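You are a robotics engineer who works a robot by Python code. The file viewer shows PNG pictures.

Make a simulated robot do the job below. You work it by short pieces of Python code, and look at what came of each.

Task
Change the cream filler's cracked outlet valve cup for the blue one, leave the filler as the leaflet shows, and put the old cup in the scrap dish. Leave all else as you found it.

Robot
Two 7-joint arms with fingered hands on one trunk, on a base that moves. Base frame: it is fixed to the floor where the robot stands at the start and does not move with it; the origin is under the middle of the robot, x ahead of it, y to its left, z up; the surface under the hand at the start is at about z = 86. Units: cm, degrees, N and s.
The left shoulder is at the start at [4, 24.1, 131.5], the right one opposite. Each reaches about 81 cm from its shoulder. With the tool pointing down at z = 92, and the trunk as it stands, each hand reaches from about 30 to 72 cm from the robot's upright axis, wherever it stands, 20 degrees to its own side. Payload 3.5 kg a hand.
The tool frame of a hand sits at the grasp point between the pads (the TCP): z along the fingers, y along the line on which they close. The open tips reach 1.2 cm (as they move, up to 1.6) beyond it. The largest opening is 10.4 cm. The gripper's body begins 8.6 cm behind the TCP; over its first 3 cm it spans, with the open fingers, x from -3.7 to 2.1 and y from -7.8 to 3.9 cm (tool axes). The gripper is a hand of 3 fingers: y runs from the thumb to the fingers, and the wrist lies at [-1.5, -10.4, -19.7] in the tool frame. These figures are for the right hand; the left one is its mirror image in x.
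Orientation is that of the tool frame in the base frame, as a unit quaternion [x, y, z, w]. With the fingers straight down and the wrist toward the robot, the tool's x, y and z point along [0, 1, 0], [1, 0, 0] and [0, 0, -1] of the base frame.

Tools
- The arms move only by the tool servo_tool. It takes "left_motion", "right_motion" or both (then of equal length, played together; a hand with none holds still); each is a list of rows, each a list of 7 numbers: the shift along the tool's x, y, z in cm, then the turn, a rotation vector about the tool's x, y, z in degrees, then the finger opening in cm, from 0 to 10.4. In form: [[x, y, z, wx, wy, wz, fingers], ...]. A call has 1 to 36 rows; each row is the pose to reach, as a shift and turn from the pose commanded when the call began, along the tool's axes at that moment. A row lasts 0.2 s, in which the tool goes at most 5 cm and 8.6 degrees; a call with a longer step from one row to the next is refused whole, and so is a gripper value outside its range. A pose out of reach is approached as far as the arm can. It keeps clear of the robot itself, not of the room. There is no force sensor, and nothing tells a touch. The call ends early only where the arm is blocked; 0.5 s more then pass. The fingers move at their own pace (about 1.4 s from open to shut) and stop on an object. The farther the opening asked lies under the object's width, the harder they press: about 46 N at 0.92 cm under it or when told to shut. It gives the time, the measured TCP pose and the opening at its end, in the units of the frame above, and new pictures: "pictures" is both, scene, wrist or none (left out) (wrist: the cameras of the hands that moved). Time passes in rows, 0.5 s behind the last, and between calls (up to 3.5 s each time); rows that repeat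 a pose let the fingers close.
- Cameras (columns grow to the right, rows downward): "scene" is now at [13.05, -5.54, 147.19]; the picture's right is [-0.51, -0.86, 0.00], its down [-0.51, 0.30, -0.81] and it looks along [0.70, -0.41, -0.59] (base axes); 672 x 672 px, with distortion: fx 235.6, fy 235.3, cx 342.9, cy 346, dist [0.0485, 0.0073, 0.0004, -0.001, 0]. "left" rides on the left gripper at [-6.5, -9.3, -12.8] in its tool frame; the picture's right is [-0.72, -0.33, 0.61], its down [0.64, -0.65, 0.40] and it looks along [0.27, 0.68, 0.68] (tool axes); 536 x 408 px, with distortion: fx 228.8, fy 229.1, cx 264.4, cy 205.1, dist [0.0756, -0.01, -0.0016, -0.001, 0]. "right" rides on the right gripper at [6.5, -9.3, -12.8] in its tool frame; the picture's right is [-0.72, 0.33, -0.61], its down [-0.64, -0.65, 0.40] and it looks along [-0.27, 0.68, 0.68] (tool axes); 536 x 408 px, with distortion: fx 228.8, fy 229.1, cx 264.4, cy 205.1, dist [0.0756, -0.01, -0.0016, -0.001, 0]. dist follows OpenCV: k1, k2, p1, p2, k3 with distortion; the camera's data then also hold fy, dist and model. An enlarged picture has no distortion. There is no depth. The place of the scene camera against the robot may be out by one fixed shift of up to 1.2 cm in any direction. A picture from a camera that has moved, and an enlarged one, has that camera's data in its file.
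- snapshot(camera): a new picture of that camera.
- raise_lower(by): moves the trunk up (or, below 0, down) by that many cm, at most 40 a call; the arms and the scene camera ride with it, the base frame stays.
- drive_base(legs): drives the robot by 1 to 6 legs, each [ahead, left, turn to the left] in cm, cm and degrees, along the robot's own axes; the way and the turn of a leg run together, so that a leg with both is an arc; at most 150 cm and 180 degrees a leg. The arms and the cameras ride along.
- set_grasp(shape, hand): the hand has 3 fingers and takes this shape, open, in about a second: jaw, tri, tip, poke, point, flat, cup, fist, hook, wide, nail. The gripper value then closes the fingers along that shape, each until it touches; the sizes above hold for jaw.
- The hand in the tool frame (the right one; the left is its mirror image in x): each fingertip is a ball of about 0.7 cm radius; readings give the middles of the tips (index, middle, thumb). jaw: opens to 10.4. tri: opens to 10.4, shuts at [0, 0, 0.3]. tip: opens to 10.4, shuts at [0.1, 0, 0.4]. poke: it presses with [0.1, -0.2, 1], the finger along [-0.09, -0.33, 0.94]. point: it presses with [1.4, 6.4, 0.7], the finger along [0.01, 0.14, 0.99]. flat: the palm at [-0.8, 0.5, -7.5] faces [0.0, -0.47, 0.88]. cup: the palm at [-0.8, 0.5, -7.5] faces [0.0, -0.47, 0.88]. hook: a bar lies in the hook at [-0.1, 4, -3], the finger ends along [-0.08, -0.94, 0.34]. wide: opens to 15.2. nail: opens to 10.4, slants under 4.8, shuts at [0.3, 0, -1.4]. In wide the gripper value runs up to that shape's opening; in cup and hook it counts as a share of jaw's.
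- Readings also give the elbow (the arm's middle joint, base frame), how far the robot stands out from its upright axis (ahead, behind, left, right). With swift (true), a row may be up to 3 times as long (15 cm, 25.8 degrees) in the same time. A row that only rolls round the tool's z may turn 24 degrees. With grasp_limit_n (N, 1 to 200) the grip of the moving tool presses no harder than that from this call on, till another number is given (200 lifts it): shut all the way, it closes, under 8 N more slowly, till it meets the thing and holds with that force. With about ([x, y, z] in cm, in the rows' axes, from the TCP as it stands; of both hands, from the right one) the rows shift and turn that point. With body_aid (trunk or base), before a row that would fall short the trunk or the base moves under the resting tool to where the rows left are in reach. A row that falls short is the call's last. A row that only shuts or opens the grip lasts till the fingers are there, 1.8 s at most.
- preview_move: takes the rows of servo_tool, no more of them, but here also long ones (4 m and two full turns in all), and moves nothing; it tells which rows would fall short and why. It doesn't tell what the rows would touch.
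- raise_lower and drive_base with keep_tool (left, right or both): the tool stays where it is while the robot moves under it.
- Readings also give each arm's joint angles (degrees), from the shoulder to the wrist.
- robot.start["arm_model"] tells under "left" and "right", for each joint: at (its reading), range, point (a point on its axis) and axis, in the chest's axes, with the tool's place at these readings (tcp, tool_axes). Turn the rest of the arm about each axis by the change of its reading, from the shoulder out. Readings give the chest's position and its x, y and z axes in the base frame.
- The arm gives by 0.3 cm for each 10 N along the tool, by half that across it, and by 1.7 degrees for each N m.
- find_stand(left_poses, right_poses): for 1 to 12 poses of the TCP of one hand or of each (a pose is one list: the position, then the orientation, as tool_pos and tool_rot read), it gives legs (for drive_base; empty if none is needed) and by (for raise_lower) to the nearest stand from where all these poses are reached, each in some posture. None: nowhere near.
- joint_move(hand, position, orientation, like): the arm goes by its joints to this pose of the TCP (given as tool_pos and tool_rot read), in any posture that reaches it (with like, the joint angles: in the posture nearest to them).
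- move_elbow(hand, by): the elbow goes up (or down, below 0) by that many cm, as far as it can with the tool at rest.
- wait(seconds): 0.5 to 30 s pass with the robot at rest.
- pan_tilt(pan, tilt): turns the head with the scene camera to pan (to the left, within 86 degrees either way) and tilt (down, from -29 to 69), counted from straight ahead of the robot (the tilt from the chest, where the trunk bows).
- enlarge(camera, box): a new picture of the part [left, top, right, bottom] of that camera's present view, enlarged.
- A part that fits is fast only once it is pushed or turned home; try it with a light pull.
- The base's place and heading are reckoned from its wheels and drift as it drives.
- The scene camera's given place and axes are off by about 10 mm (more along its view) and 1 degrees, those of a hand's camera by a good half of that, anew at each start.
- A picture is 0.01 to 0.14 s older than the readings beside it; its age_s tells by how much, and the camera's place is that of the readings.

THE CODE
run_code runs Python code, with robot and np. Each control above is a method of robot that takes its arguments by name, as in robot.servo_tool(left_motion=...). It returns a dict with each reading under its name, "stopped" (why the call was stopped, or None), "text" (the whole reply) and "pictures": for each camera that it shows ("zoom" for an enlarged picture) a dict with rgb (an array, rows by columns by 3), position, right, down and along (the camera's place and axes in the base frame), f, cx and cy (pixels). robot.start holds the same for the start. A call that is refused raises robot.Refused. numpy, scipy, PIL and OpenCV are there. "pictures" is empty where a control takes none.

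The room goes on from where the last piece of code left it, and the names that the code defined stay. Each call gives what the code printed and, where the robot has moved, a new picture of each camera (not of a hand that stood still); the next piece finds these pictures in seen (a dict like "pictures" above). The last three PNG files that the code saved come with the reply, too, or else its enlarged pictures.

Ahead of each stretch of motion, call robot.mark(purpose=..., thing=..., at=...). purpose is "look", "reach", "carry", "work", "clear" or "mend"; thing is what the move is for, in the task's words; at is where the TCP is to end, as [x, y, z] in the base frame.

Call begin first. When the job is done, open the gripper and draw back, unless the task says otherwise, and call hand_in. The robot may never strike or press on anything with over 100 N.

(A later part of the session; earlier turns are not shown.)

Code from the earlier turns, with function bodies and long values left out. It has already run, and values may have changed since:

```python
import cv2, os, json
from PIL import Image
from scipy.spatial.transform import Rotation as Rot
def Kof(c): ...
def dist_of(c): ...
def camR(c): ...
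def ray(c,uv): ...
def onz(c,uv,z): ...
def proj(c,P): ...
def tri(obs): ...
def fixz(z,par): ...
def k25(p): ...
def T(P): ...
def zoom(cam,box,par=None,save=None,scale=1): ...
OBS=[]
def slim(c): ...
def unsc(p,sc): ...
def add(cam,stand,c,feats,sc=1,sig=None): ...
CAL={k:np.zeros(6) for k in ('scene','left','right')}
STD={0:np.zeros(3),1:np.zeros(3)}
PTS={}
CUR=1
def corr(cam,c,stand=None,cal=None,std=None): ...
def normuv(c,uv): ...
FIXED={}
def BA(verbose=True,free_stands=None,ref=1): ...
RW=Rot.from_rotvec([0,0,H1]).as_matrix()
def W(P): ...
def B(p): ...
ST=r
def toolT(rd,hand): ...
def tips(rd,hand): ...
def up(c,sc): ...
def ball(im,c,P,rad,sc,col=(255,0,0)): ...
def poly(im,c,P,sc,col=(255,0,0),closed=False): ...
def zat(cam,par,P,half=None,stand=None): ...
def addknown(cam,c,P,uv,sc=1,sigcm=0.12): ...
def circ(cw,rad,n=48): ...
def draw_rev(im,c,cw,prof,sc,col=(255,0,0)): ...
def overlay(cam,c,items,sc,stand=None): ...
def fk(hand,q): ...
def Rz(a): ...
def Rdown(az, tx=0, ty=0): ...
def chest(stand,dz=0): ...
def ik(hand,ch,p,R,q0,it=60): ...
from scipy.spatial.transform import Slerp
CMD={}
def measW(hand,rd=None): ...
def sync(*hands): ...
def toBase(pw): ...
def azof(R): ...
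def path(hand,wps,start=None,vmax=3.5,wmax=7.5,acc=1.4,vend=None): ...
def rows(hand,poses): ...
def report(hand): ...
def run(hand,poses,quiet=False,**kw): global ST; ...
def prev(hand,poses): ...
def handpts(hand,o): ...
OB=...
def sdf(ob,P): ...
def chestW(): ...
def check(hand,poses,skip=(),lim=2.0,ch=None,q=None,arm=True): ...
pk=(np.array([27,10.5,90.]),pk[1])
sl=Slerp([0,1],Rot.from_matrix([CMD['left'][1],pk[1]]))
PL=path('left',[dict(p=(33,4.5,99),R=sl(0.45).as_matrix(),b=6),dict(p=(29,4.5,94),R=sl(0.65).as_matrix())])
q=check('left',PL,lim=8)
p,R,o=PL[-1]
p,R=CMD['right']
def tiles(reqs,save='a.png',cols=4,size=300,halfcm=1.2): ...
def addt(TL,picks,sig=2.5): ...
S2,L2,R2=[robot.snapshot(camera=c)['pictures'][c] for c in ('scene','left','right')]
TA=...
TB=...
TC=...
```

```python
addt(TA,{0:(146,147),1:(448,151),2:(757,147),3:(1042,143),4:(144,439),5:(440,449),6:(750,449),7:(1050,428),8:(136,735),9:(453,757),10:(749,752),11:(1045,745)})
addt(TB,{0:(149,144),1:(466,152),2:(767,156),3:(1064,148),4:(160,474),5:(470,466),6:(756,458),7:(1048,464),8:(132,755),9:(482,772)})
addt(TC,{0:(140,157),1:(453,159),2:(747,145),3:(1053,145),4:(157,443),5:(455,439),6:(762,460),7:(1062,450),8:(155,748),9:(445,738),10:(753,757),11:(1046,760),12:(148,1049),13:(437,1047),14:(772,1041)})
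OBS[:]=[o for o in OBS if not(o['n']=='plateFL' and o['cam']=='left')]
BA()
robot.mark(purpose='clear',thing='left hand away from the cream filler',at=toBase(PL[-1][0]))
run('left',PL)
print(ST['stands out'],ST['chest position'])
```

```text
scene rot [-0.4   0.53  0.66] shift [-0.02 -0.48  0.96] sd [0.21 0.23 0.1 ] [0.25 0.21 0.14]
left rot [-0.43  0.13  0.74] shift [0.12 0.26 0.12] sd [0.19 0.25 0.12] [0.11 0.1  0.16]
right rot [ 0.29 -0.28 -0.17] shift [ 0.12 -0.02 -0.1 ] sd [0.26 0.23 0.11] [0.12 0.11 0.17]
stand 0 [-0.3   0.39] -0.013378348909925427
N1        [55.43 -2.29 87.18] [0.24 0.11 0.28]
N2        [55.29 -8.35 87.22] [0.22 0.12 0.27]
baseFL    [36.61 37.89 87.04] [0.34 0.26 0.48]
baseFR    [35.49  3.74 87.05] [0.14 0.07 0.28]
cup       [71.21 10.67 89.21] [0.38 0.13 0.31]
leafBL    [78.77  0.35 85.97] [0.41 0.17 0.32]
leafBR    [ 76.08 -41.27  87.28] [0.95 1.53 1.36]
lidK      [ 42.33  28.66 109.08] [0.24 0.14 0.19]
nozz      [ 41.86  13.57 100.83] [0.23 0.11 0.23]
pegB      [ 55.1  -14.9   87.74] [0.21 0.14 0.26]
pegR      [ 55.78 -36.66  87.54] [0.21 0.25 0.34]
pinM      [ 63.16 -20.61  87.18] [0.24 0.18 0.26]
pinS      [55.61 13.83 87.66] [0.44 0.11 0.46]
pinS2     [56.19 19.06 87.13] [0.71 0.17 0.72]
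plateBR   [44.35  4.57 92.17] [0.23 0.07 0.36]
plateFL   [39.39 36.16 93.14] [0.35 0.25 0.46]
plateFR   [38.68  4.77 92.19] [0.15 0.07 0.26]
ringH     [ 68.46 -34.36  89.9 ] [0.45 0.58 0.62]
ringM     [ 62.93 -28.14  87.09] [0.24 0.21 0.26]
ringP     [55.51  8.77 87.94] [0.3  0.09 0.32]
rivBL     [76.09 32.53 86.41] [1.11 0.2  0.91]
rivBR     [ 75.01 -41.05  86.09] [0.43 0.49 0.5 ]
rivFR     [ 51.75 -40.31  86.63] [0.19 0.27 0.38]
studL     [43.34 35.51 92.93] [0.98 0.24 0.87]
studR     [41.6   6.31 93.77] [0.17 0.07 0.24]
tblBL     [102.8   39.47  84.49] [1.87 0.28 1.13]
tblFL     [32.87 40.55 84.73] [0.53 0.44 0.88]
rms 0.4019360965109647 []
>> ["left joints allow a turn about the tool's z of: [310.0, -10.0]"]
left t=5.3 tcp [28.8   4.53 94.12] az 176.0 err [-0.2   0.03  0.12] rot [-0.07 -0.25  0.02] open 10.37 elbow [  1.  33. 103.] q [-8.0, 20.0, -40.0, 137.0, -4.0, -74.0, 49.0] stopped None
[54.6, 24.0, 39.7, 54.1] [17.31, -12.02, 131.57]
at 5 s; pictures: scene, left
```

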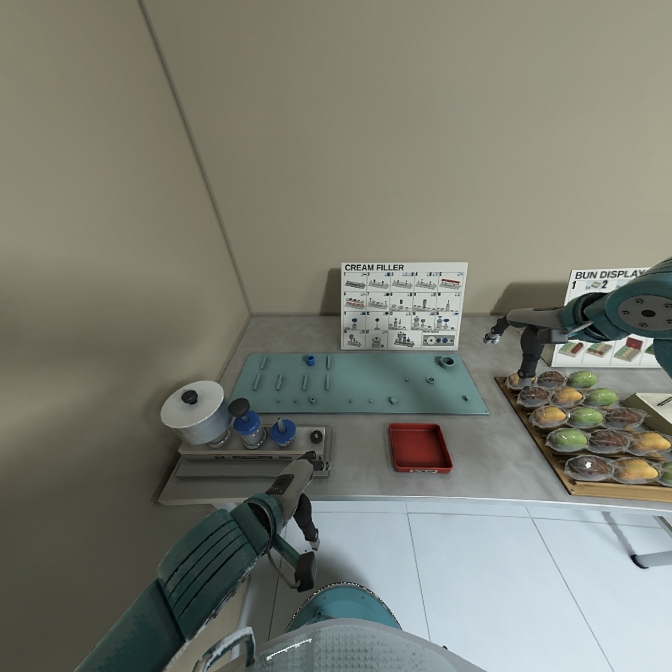

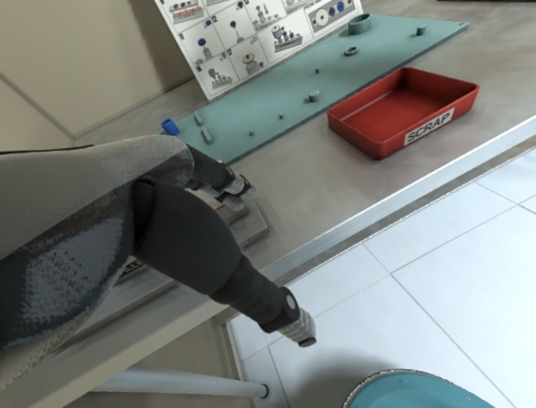

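```python
S3,L3=seen['scene'],seen['left']
TA=tiles([('left',L3,n) for n in ('N1','N2','pegB','pinM','ringM','pegR','rivFR','leafBL','cup')],'a.png',halfcm=1.5)
TC=tiles([('scene',S3,n) for n in ('studR','nozz','pinS','pinS2','ringP','plateFR','plateBR','baseFR')],'b.png')
zs=zoom('scene',[220,340,350,470],S3,'c.png',1.6)
```

```text
at 5 s; pictures: a.png, b.png, c.png
```

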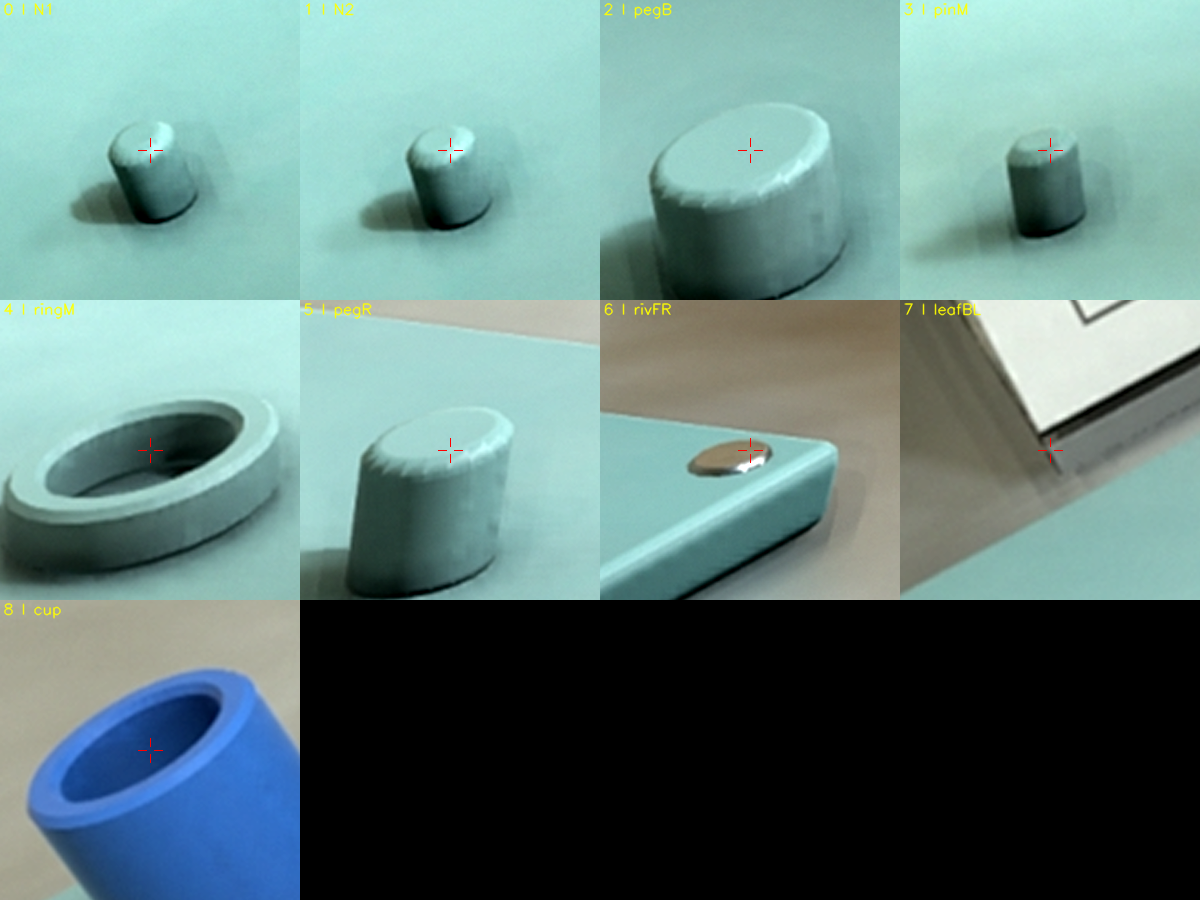

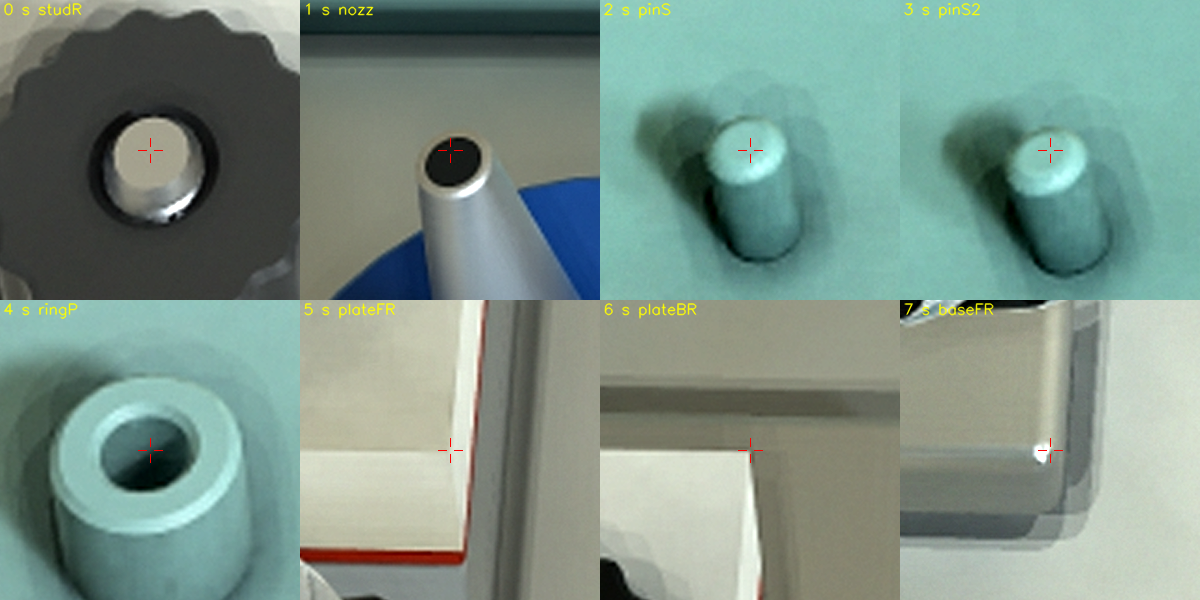

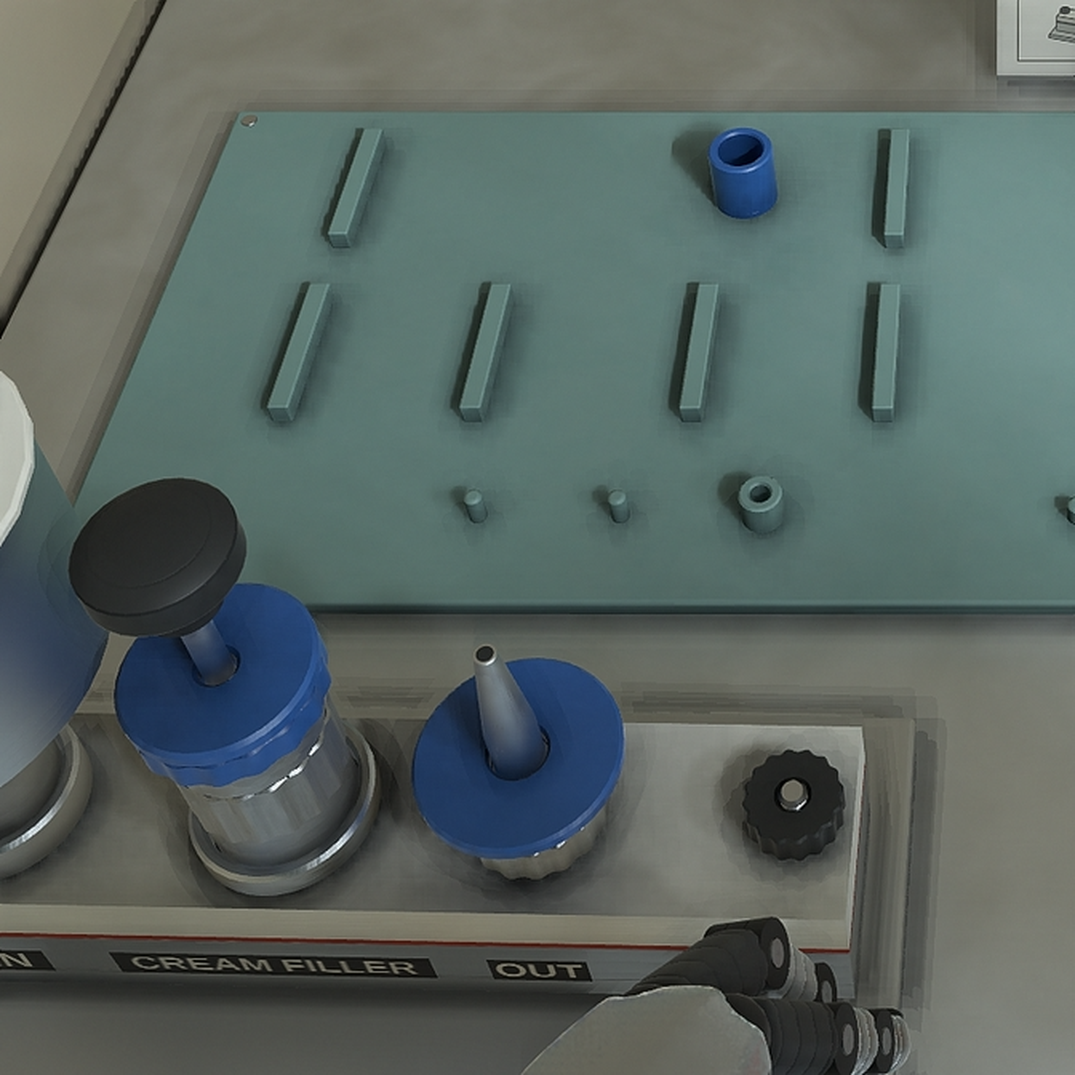

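```python
addt(TA,{0:(140,137),1:(441,141),2:(738,147),3:(1042,139),4:(141,452),5:(439,433),6:(729,454),7:(1038,436),8:(139,744)})
addt(TC,{0:(151,153),1:(453,162),2:(745,145),3:(1046,155),4:(147,447),5:(448,451),6:(749,451),7:(1042,452)})
from scipy.sparse import lil_matrix
VIEW={}
def vkey(cam,c): return (cam,)+tuple(np.round(c['position'],2))
def corr(cam,c,stand=None,view=True):
    stand=CUR if stand is None else stand
    R=camR(c); u_,_,vt=np.linalg.svd(R); R=u_@vt
    cal=CAL[cam]+(VIEW.get(vkey(cam,c),0) if view else 0)
    p=np.array(c['position'])+R@cal[3:]; R=R@Rot.from_rotvec(cal[:3]).as_matrix()
    dx,dy,dh=STD[stand]; Q=Rot.from_rotvec([0,0,dh]).as_matrix()
    p=Q@p+[dx,dy,0]; R=Q@R
    o=dict(c); o.update(position=p,right=R[:,0],down=R[:,1],along=R[:,2]); return o
SV=np.r_[[0.0012]*3,[0.06]*3]
def BA(verbose=True,ref=1,show=None):
    nv={}
    for o in OBS: nv.setdefault(o['n'],[]).append(o['c']['position'])
    names=sorted(n for n,ps in nv.items() if not n.startswith('_') and (np.ptp(np.array(ps),axis=0).max()>3 or n in FIXED))
    obs=[o for o in OBS if o['n'] in names or 'P' in o]
    for o in obs:
        if 'xy' not in o:
            o['xy']=normuv(o['c'],o['uv']); u_,_,vt=np.linalg.svd(camR(o['c'])); o['R']=u_@vt
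    for n in names:
        if n not in PTS: PTS[n]=FIXED[n][0] if n in FIXED else tri([(corr(o['cam'],o['c'],o['stand']),o['uv']) for o in obs if o['n']==n])[0]
    cams=list(CAL); st=[k for k in STD if k!=ref]; vs=sorted({vkey(o['cam'],o['c']) for o in obs})
    x=np.concatenate([CAL[c] for c in cams]+[STD[k] for k in st]+[PTS[n] for n in names]+[VIEW.get(v,np.zeros(6)) for v in vs])
    i1=18;i2=i1+3*len(st);i3=i2+3*len(names)
    ni={n:i for i,n in enumerate(names)}
    ci=np.array([cams.index(o['cam']) for o in obs]); si=np.array([st.index(o['stand']) if (o['stand'] in st and 'P' not in o) else len(st) for o in obs])
    vi=np.array([vs.index(vkey(o['cam'],o['c'])) for o in obs]); own=np.array([o.get('own',False) for o in obs])
    pi=np.array([ni.get(o['n'],0) for o in obs]); known=np.array(['P' in o for o in obs]); PK=np.array([o.get('P',np.zeros(3)) for o in obs])
    Rs=np.array([o['R'] for o in obs]); ps=np.array([o['c']['position'] for o in obs]); xy=np.array([o['xy'] for o in obs])
    w=np.array([1/np.hypot(o['sig']/o['c']['f'],0.0005) for o in obs])
    def res(x,split=False):
        cal=x[:18].reshape(3,6); sd=np.vstack([x[i1:i2].reshape(-1,3),np.zeros(3)]); P=x[i2:i3].reshape(-1,3); Vw=x[i3:].reshape(-1,6)
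        Pw=np.where(known[:,None],PK,P[pi]); s_=sd[si]
        d=Pw-np.c_[s_[:,:2],np.zeros(len(obs))]; cs,sn=np.cos(s_[:,2]),np.sin(s_[:,2])
        d=np.c_[cs*d[:,0]+sn*d[:,1],-sn*d[:,0]+cs*d[:,1],d[:,2]]
        cc=cal[ci]+Vw[vi]*(~own)[:,None]
        q=np.einsum('nij,ni->nj',Rs,d-ps)-cc[:,3:]
        q=np.einsum('nij,ni->nj',Rot.from_rotvec(cc[:,:3]).as_matrix(),q)
        e=(q[:,:2]/q[:,2:]-xy)*w[:,None]
        if split: return e
        e=e/(1+(e**2).sum(1,keepdims=True)/6)**0.25
        pr=[cal[0,:3]/0.017,cal[0,3:]/1.0,cal[1:,:3].ravel()/0.01,cal[1:,3:].ravel()/0.5,(sd[:-1]/[1.5,1.5,0.02]).ravel(),(Vw/SV).ravel()]
        for n,(p,sg) in FIXED.items():
            if n in ni: pr.append((P[ni[n]]-p)/sg)
        return np.concatenate([e.ravel()]+pr)
    for it in range(12):
        r0=res(x); J=np.stack([(res(x+1e-6*np.eye(1,len(x),k)[0])-r0)/1e-6 for k in range(len(x))],1)
        Hs=J.T@J; dx=-np.linalg.solve(Hs+1e-6*np.eye(len(x)),J.T@r0); a=1
        while (res(x+a*dx)**2).sum()>(r0**2).sum() and a>0.01: a/=2
        x=x+a*dx
        if np.abs(dx).max()<2e-3: break
    for i,c in enumerate(cams): CAL[c]=x[6*i:6*i+6]
    for i,k in enumerate(st): STD[k]=x[i1+3*i:i1+3+3*i]
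    for i,n in enumerate(names): PTS[n]=x[i2+3*i:i2+3+3*i]
    for i,v in enumerate(vs): VIEW[v]=x[i3+6*i:i3+6+6*i]
    sd=np.sqrt(np.diag(np.linalg.inv(Hs+1e-6*np.eye(len(x))))); e=res(x,True)
    if verbose:
        for i,c in enumerate(cams): print(c,'rot',np.degrees(CAL[c][:3]),'shift',CAL[c][3:],'sd',np.degrees(sd[6*i:6*i+3]),sd[6*i+3:6*i+6])
        for k in st: print('stand',k,STD[k][:2],round(np.degrees(STD[k][2]),2))
        for i,n in enumerate(names):
            if show is None or n in show: print(f'{n:9s}',W(PTS[n]),sd[i2+3*i:i2+3+3*i])
        print('rms',np.sqrt((e**2).mean()).round(2),'views',(x[i3:].reshape(-1,6)/SV).std(0),[(o['cam'],o['stand'],o['n'],np.round(ee,1).tolist()) for o,ee in zip(obs,e) if np.abs(ee).max()>3])
for o in OBS:
    if 'P' in o and o['cam']!='scene': o['own']=True
BA()
dth=np.radians(28); d=np.array([6.3,0.0]); a=dth/2
loc=np.array([[np.cos(a),np.sin(a)],[-np.sin(a),np.cos(a)]])@d/np.sinc(dth/2/np.pi); print(loc)
robot.mark(purpose='reach',thing='hopper lid',at=toBase((42.3,28.6,108.8)))
ST=robot.drive_base(legs=[[float(loc[0]),float(loc[1]),28.0]])
print(ST['text'])
ST=robot.pan_tilt(pan=-15,tilt=52)
print(W(list(ST['robot x, y, heading'][:2])+[0]),ST['robot x, y, heading'][2]+24.5,W(ST['left_elbow']))
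```

```text
scene rot [-0.41  0.59  0.63] shift [-0.06 -0.48  1.12] sd [0.2  0.23 0.14] [0.24 0.19 0.17]
left rot [-0.32  0.17  0.73] shift [0.13 0.28 0.1 ] sd [0.18 0.22 0.13] [0.1  0.09 0.13]
right rot [ 0.28 -0.36 -0.2 ] shift [ 0.13 -0.05 -0.15] sd [0.23 0.22 0.14] [0.11 0.1  0.15]
stand 0 [-0.23  0.34] -0.03
N1        [55.28 -2.33 87.44] [0.18 0.1  0.19]
N2        [55.15 -8.36 87.46] [0.17 0.11 0.19]
baseFL    [36.66 37.7  87.1 ] [0.31 0.24 0.43]
baseFR    [35.48  3.72 87.19] [0.14 0.08 0.25]
cup       [70.95 10.56 89.44] [0.29 0.12 0.21]
leafBL    [78.39  0.27 86.31] [0.32 0.15 0.23]
leafBR    [ 75.97 -41.21  87.39] [0.92 1.5  1.34]
lidK      [ 42.3   28.47 109.14] [0.19 0.14 0.16]
nozz      [ 41.72  13.44 100.96] [0.18 0.09 0.2 ]
pegB      [ 54.98 -14.86  87.92] [0.17 0.12 0.19]
pegR      [ 55.57 -36.46  87.91] [0.17 0.18 0.22]
pinM      [ 62.94 -20.54  87.45] [0.2  0.14 0.2 ]
pinS      [55.6  13.77 87.74] [0.29 0.11 0.3 ]
pinS2     [55.97 18.9  87.39] [0.46 0.13 0.54]
plateBR   [44.27  4.51 92.39] [0.2  0.08 0.3 ]
plateFL   [39.42 35.97 93.19] [0.31 0.23 0.4 ]
plateFR   [38.65  4.73 92.36] [0.14 0.08 0.23]
ringH     [ 68.21 -34.21  90.17] [0.43 0.57 0.61]
ringM     [ 62.76 -28.06  87.29] [0.2  0.17 0.21]
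ringP     [55.43  8.69 88.1 ] [0.27 0.1  0.28]
rivBL     [76.01 32.35 86.46] [0.99 0.2  0.81]
rivBR     [ 74.6  -40.78  86.5 ] [0.35 0.37 0.38]
rivFR     [ 51.69 -40.19  86.78] [0.17 0.19 0.23]
studL     [43.24 35.25 93.13] [0.91 0.23 0.81]
studR     [41.54  6.24 93.94] [0.15 0.08 0.22]
tblBL     [102.75  39.29  84.43] [1.79 0.28 1.08]
tblFL     [32.9  40.27 84.91] [0.51 0.44 0.86]
rms 0.43 views [0.19 0.31 0.12 0.22 0.15 0.06] []
[ 6.17 -1.54]
time_s: 7.2
left_tool_pos: [49.44, -7.69, 94.03]
left_tool_rot: [0.697, 0.692, -0.131, 0.132]
left_opening: 10.37
left_shape: jaw
left_fingertips: [[-0.62, 5.75, 0.27], [1.12, 5.87, 0.36], [0.02, -5.88, 0.17]]
left_joint angles: [-7.7, 19.9, -40.2, 136.6, -3.4, -74.6, 49.4]
left_elbow: [19.69, 18.8, 102.6]
right_tool_pos: [69.9, -42.5, 112.3]
right_tool_rot: [0.685, 0.729, 0.0, 0.001]
right_opening: 10.36
right_shape: jaw
right_fingertips: [[0.57, 5.77, 0.28], [-1.1, 5.95, 0.42], [0.09, -5.87, 0.17]]
right_joint angles: [36.6, 48.9, -14.6, 120.6, 45.8, -96.8, 31.9]
right_elbow: [41.4, -58.98, 115.92]
trunk travel left (down, up): [-41.1, 34.3]
robot x, y, heading: [20.68, -13.68, 3.7]
stands out: [54.5, 24.0, 39.7, 54.1]
chest position: [23.03, -13.66, 131.59]
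chest axes: [[0.9965, 0.0622, -0.0559], [-0.0623, 0.9981, 0.0], [0.0557, 0.0035, 0.9984]]
head pan, tilt: [-0.1, 42.1]
[5.89 0.34 0.  ] 28.2 [ -8.5   29.48 102.6 ]
at 8 s; pictures: scene, right, left
```

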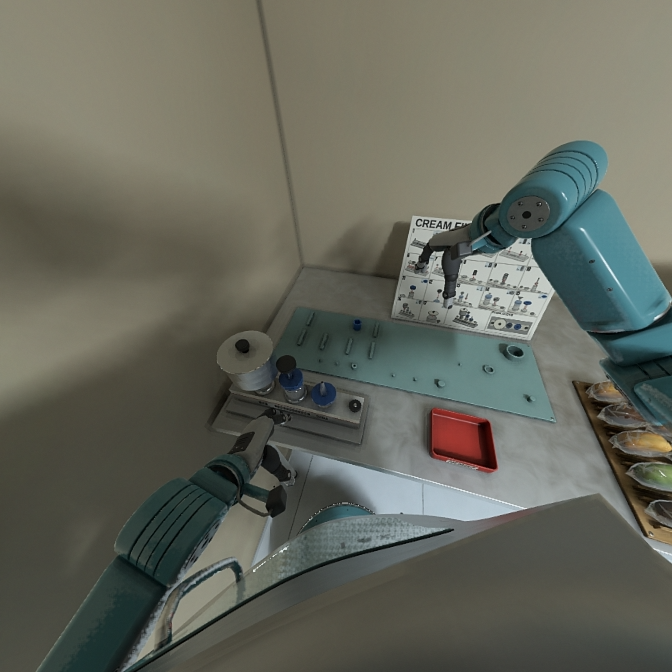

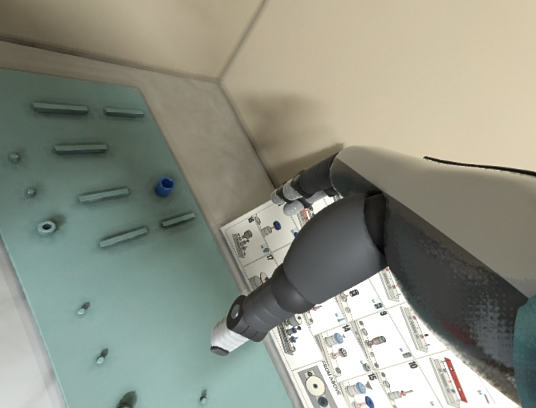

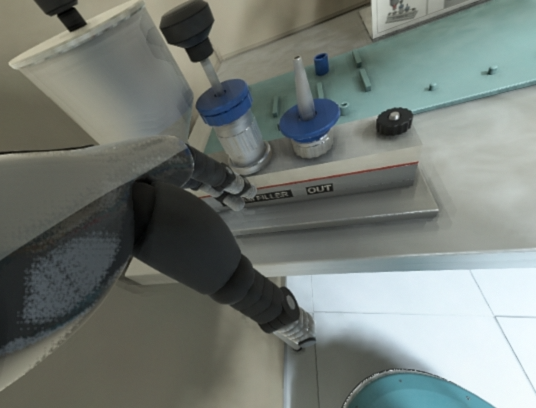

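```python
CUR=2; STD[2]=np.zeros(3)
S4,L4,R4=seen['scene'],seen['left'],seen['right']
TA=tiles([('left',L4,n) for n in ('studR','nozz','plateFR','plateBR','N1','N2','cup','leafBL')],'a.png',halfcm=1.5)
TB=tiles([('right',R4,n) for n in ('N1','N2','pinM','pinS','pinS2','ringP','cup','rivBL','leafBL')],'b.png',halfcm=1.5)
TC=tiles([('scene',S4,n) for n in ('studR','nozz','plateFR','plateBR','plateFL','lidK','N1','N2','pinS','pinS2','ringP','cup','rivBL','rivFR','rivBR','pegR')],'c.png',halfcm=1.5)
```

```text
at 8 s; pictures: a.png, b.png, c.png
```

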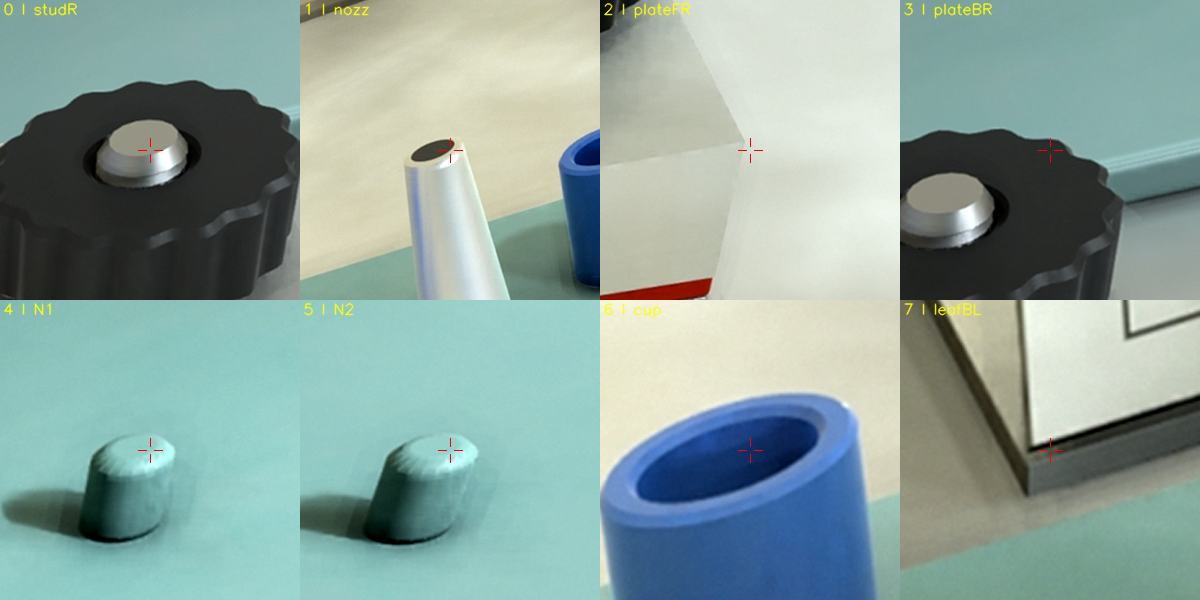

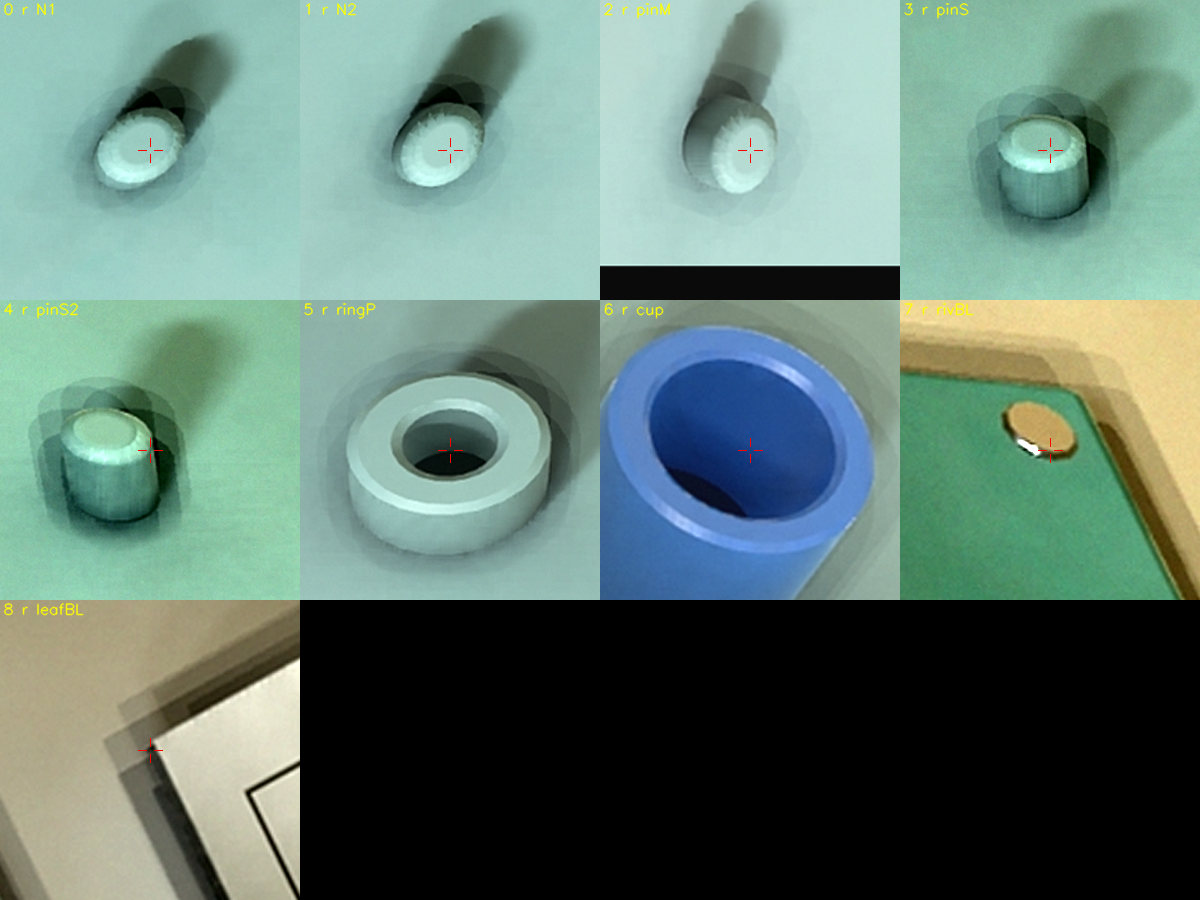

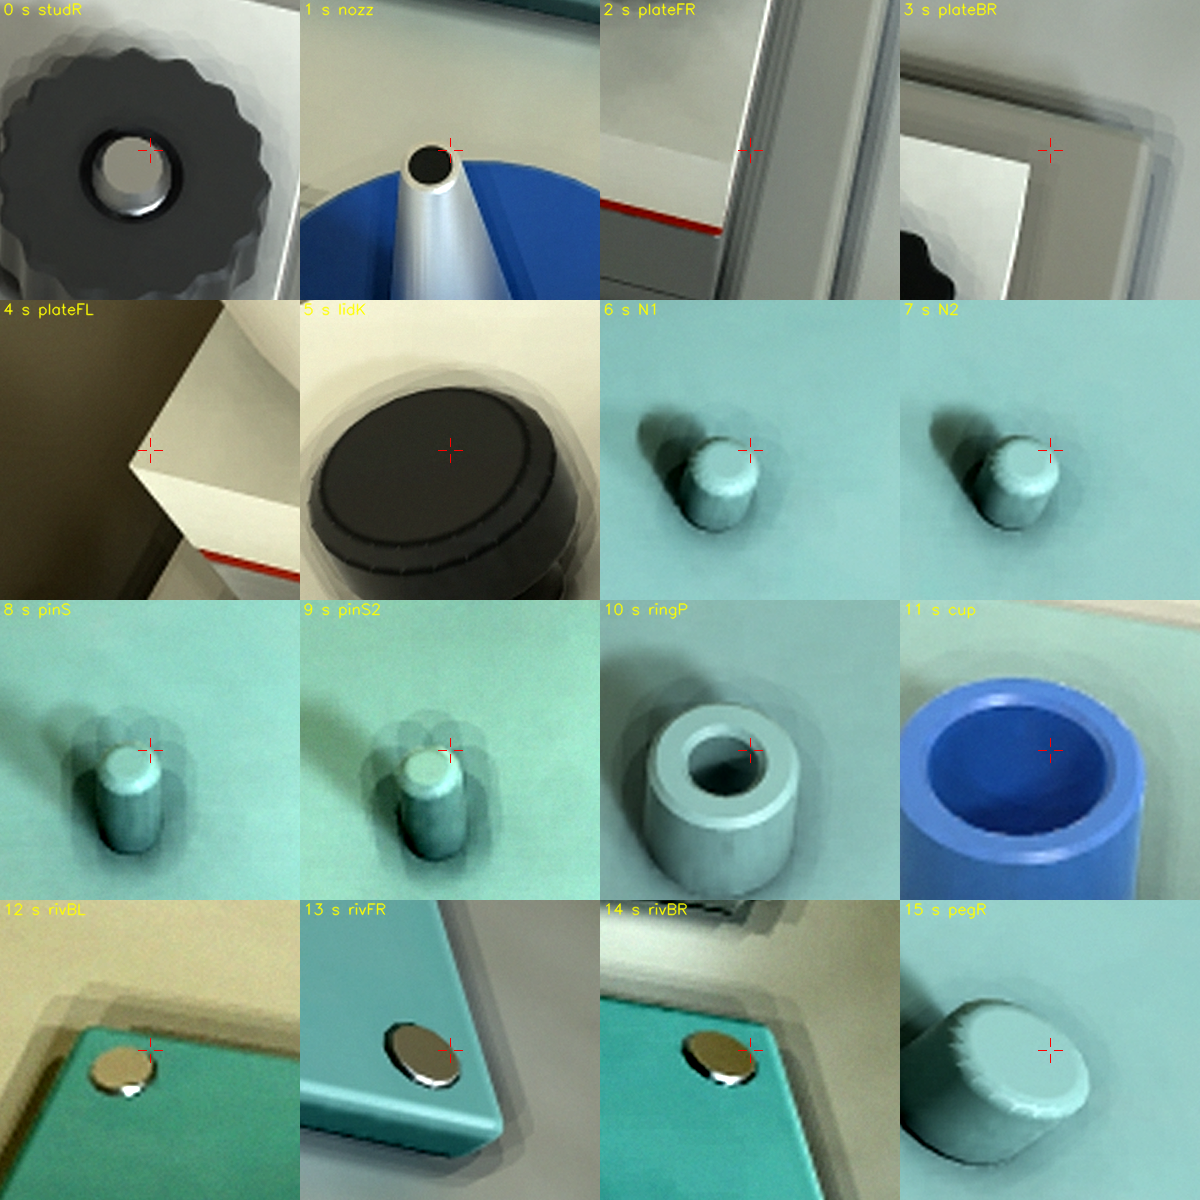

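```python
addt(TA,{0:(142,138),1:(433,151),2:(745,140),4:(131,447),5:(431,447),6:(727,453),7:(1030,449)})
addt(TB,{0:(139,149),1:(438,147),2:(747,155),3:(1042,139),4:(105,431),5:(450,437),6:(741,436),7:(1042,427),8:(152,741)})
addt(TC,{0:(133,165),1:(430,165),2:(727,165),3:(1030,164),4:(129,466),5:(426,466),6:(724,461),7:(1027,461),8:(128,767),9:(430,767),10:(724,759),11:(1017,764),12:(122,1068),13:(425,1053),14:(721,1054),15:(1022,1054)})
SH=np.zeros(3); HEAD={0:-0.2,1:-24.5,2:3.7}
def corr(cam,c,stand=None,view=True):
    stand=CUR if stand is None else stand
    R=camR(c); u_,_,vt=np.linalg.svd(R); R=u_@vt
    cal=CAL[cam]+(VIEW.get(vkey(cam,c),0) if view else 0)
    p=np.array(c['position'])+R@cal[3:]+(Rz(HEAD[stand])@SH if cam=='scene' else 0); R=R@Rot.from_rotvec(cal[:3]).as_matrix()
    dx,dy,dh=STD[stand]; Q=Rot.from_rotvec([0,0,dh]).as_matrix()
    p=Q@p+[dx,dy,0]; R=Q@R
    o=dict(c); o.update(position=p,right=R[:,0],down=R[:,1],along=R[:,2]); return o
SV=np.r_[[0.0008]*3,[0.04]*3]
def BA(verbose=True,show=None):
    global SH
    ref=CUR; STD[ref]=np.zeros(3); nv={}
    for o in OBS: nv.setdefault(o['n'],[]).append(o['c']['position'])
    names=sorted(n for n,ps in nv.items() if not n.startswith('_') and (np.ptp(np.array(ps),axis=0).max()>3 or n in FIXED))
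    obs=[o for o in OBS if o['n'] in names or 'P' in o]
    for o in obs:
        if 'xy' not in o:
            o['xy']=normuv(o['c'],o['uv']); u_,_,vt=np.linalg.svd(camR(o['c'])); o['R']=u_@vt
    for n in names:
        if n not in PTS: PTS[n]=FIXED[n][0] if n in FIXED else tri([(corr(o['cam'],o['c'],o['stand']),o['uv']) for o in obs if o['n']==n])[0]
    cams=list(CAL); st=[k for k in STD if k!=ref]; vs=sorted({vkey(o['cam'],o['c']) for o in obs})
    x=np.concatenate([CAL[c] for c in cams]+[SH]+[STD[k] for k in st]+[PTS[n] for n in names]+[VIEW.get(v,np.zeros(6)) for v in vs])
    i1=21;i2=i1+3*len(st);i3=i2+3*len(names)
    ni={n:i for i,n in enumerate(names)}
    ci=np.array([cams.index(o['cam']) for o in obs]); si=np.array([st.index(o['stand']) if (o['stand'] in st and 'P' not in o) else len(st) for o in obs])
    vi=np.array([vs.index(vkey(o['cam'],o['c'])) for o in obs]); own=np.array([o.get('own',False) for o in obs])
    pi=np.array([ni.get(o['n'],0) for o in obs]); known=np.array(['P' in o for o in obs]); PK=np.array([o.get('P',np.zeros(3)) for o in obs])
    Rs=np.array([o['R'] for o in obs]); ps=np.array([o['c']['position'] for o in obs]); xy=np.array([o['xy'] for o in obs])
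    RH=np.array([Rz(HEAD[o['stand']])*(o['cam']=='scene') for o in obs])
    w=np.array([1/np.hypot(o['sig']/o['c']['f'],0.0005) for o in obs])
    def res(x,split=False):
        cal=x[:18].reshape(3,6); sd=np.vstack([x[i1:i2].reshape(-1,3),np.zeros(3)]); P=x[i2:i3].reshape(-1,3); Vw=x[i3:].reshape(-1,6)
        Pw=np.where(known[:,None],PK,P[pi]); s_=sd[si]
        d=Pw-np.c_[s_[:,:2],np.zeros(len(obs))]; cs,sn=np.cos(s_[:,2]),np.sin(s_[:,2])
        d=np.c_[cs*d[:,0]+sn*d[:,1],-sn*d[:,0]+cs*d[:,1],d[:,2]]
        cc=cal[ci]+Vw[vi]*(~own)[:,None]
        q=np.einsum('nij,ni->nj',Rs,d-ps-RH@x[18:21])-cc[:,3:]
        q=np.einsum('nij,ni->nj',Rot.from_rotvec(cc[:,:3]).as_matrix(),q)
        e=(q[:,:2]/q[:,2:]-xy)*w[:,None]
        if split: return e
        e=e/(1+(e**2).sum(1,keepdims=True)/6)**0.25
        pr=[cal[0,:3]/0.017,cal[0,3:]/0.8,x[18:21]/0.6,cal[1:,:3].ravel()/0.01,cal[1:,3:].ravel()/0.5,(sd[:-1]/[1.5,1.5,0.02]).ravel(),(Vw/SV).ravel()]
        for n,(p,sg) in FIXED.items():
            if n in ni: pr.append((P[ni[n]]-p)/sg)
        return np.concatenate([e.ravel()]+pr)
    for it in range(12):
        r0=res(x); J=np.stack([(res(x+1e-6*np.eye(1,len(x),k)[0])-r0)/1e-6 for k in range(len(x))],1)
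        Hs=J.T@J; dx=-np.linalg.solve(Hs+1e-6*np.eye(len(x)),J.T@r0); a=1
        while (res(x+a*dx)**2).sum()>(r0**2).sum() and a>0.01: a/=2
        x=x+a*dx
        if np.abs(dx).max()<2e-3: break
    for i,c in enumerate(cams): CAL[c]=x[6*i:6*i+6]
    SH=x[18:21]
    for i,k in enumerate(st): STD[k]=x[i1+3*i:i1+3+3*i]
    for i,n in enumerate(names): PTS[n]=x[i2+3*i:i2+3+3*i]
    for i,v in enumerate(vs): VIEW[v]=x[i3+6*i:i3+6+6*i]
    sd=np.sqrt(np.diag(np.linalg.inv(Hs+1e-6*np.eye(len(x))))); e=res(x,True)
    if verbose:
        for i,c in enumerate(cams): print(c,'rot',np.degrees(CAL[c][:3]),'shift',CAL[c][3:],'sd',np.degrees(sd[6*i:6*i+3]),sd[6*i+3:6*i+6])
        print('SH',SH,[(k,STD[k][:2].round(2).tolist(),round(np.degrees(STD[k][2]),2)) for k in st])
        for i,n in enumerate(names):
            if show is None or n in show: print(f'{n:9s}',W(PTS[n]),sd[i2+3*i:i2+3+3*i])
        print('rms',np.sqrt((e**2).mean()).round(2),'views',(x[i3:].reshape(-1,6)/SV).std(0),[(o['cam'],o['stand'],o['n'],np.round(ee,1).tolist()) for o,ee in zip(obs,e) if np.abs(ee).max()>3])
BA()
z1=zoom('left',[340,80,450,190],L4,'a.png',2)
z2=zoom('left',[140,0,370,190],L4,'b.png',2)
z3=zoom('left',[0,0,210,160],L4,'c.png',2)
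```

```text
scene rot [-0.29  0.49  0.76] shift [ 0.15 -0.34  0.74] sd [0.13 0.13 0.1 ] [0.23 0.29 0.25]
left rot [-0.19  0.05  0.78] shift [0.15 0.32 0.13] sd [0.12 0.11 0.11] [0.08 0.08 0.11]
right rot [ 0.43 -0.38 -0.08] shift [ 0.1   0.01 -0.08] sd [0.13 0.15 0.1 ] [0.09 0.07 0.12]
SH [ 0.33  0.01 -0.18] [(0, [-0.25, 0.36], np.float64(0.04)), (1, [-0.03, 0.15], np.float64(0.06))]
N1        [55.23 -2.12 87.53] [0.12 0.08 0.13]
N2        [55.1  -8.13 87.53] [0.12 0.09 0.13]
baseFL    [36.59 37.85 87.26] [0.26 0.18 0.37]
baseFR    [35.45  3.91 87.28] [0.1  0.08 0.19]
cup       [70.88 10.8  89.56] [0.17 0.08 0.14]
leafBL    [78.31  0.49 86.45] [0.19 0.1  0.15]
leafBR    [ 76.56 -41.34  86.83] [0.9  1.48 1.31]
lidK      [ 42.24  28.63 109.21] [0.14 0.09 0.13]
nozz      [ 41.68  13.59 101.  ] [0.11 0.07 0.11]
pegB      [ 54.94 -14.63  87.99] [0.12 0.1  0.14]
pegR      [ 55.52 -36.16  87.98] [0.14 0.16 0.15]
pinM      [ 62.87 -20.29  87.55] [0.14 0.12 0.14]
pinS      [55.59 13.98 87.8 ] [0.14 0.07 0.15]
pinS2     [55.68 18.98 87.86] [0.14 0.08 0.16]
plateBR   [44.15  4.67 92.59] [0.13 0.07 0.2 ]
plateFL   [39.39 36.16 93.26] [0.23 0.16 0.33]
plateFR   [38.54  4.88 92.57] [0.1  0.07 0.12]
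ringH     [ 68.24 -33.99  90.12] [0.41 0.57 0.61]
ringM     [ 62.69 -27.79  87.38] [0.15 0.14 0.15]
ringP     [55.48  8.93 88.08] [0.13 0.07 0.15]
rivBL     [75.89 32.54 86.72] [0.24 0.11 0.19]
rivBR     [ 74.49 -40.45  86.61] [0.22 0.25 0.24]
rivFR     [ 51.65 -39.89  86.83] [0.14 0.16 0.16]
studL     [43.23 35.44 93.21] [0.88 0.18 0.77]
studR     [41.42  6.38 94.16] [0.1  0.07 0.12]
tblBL     [102.59  39.51  84.77] [1.63 0.18 1.  ]
tblFL     [32.83 40.41 85.11] [0.47 0.4  0.81]
rms 0.47 views [0.23 0.45 0.25 0.39 0.24 0.32] []
at 8 s; pictures: a.png, b.png, c.png
```

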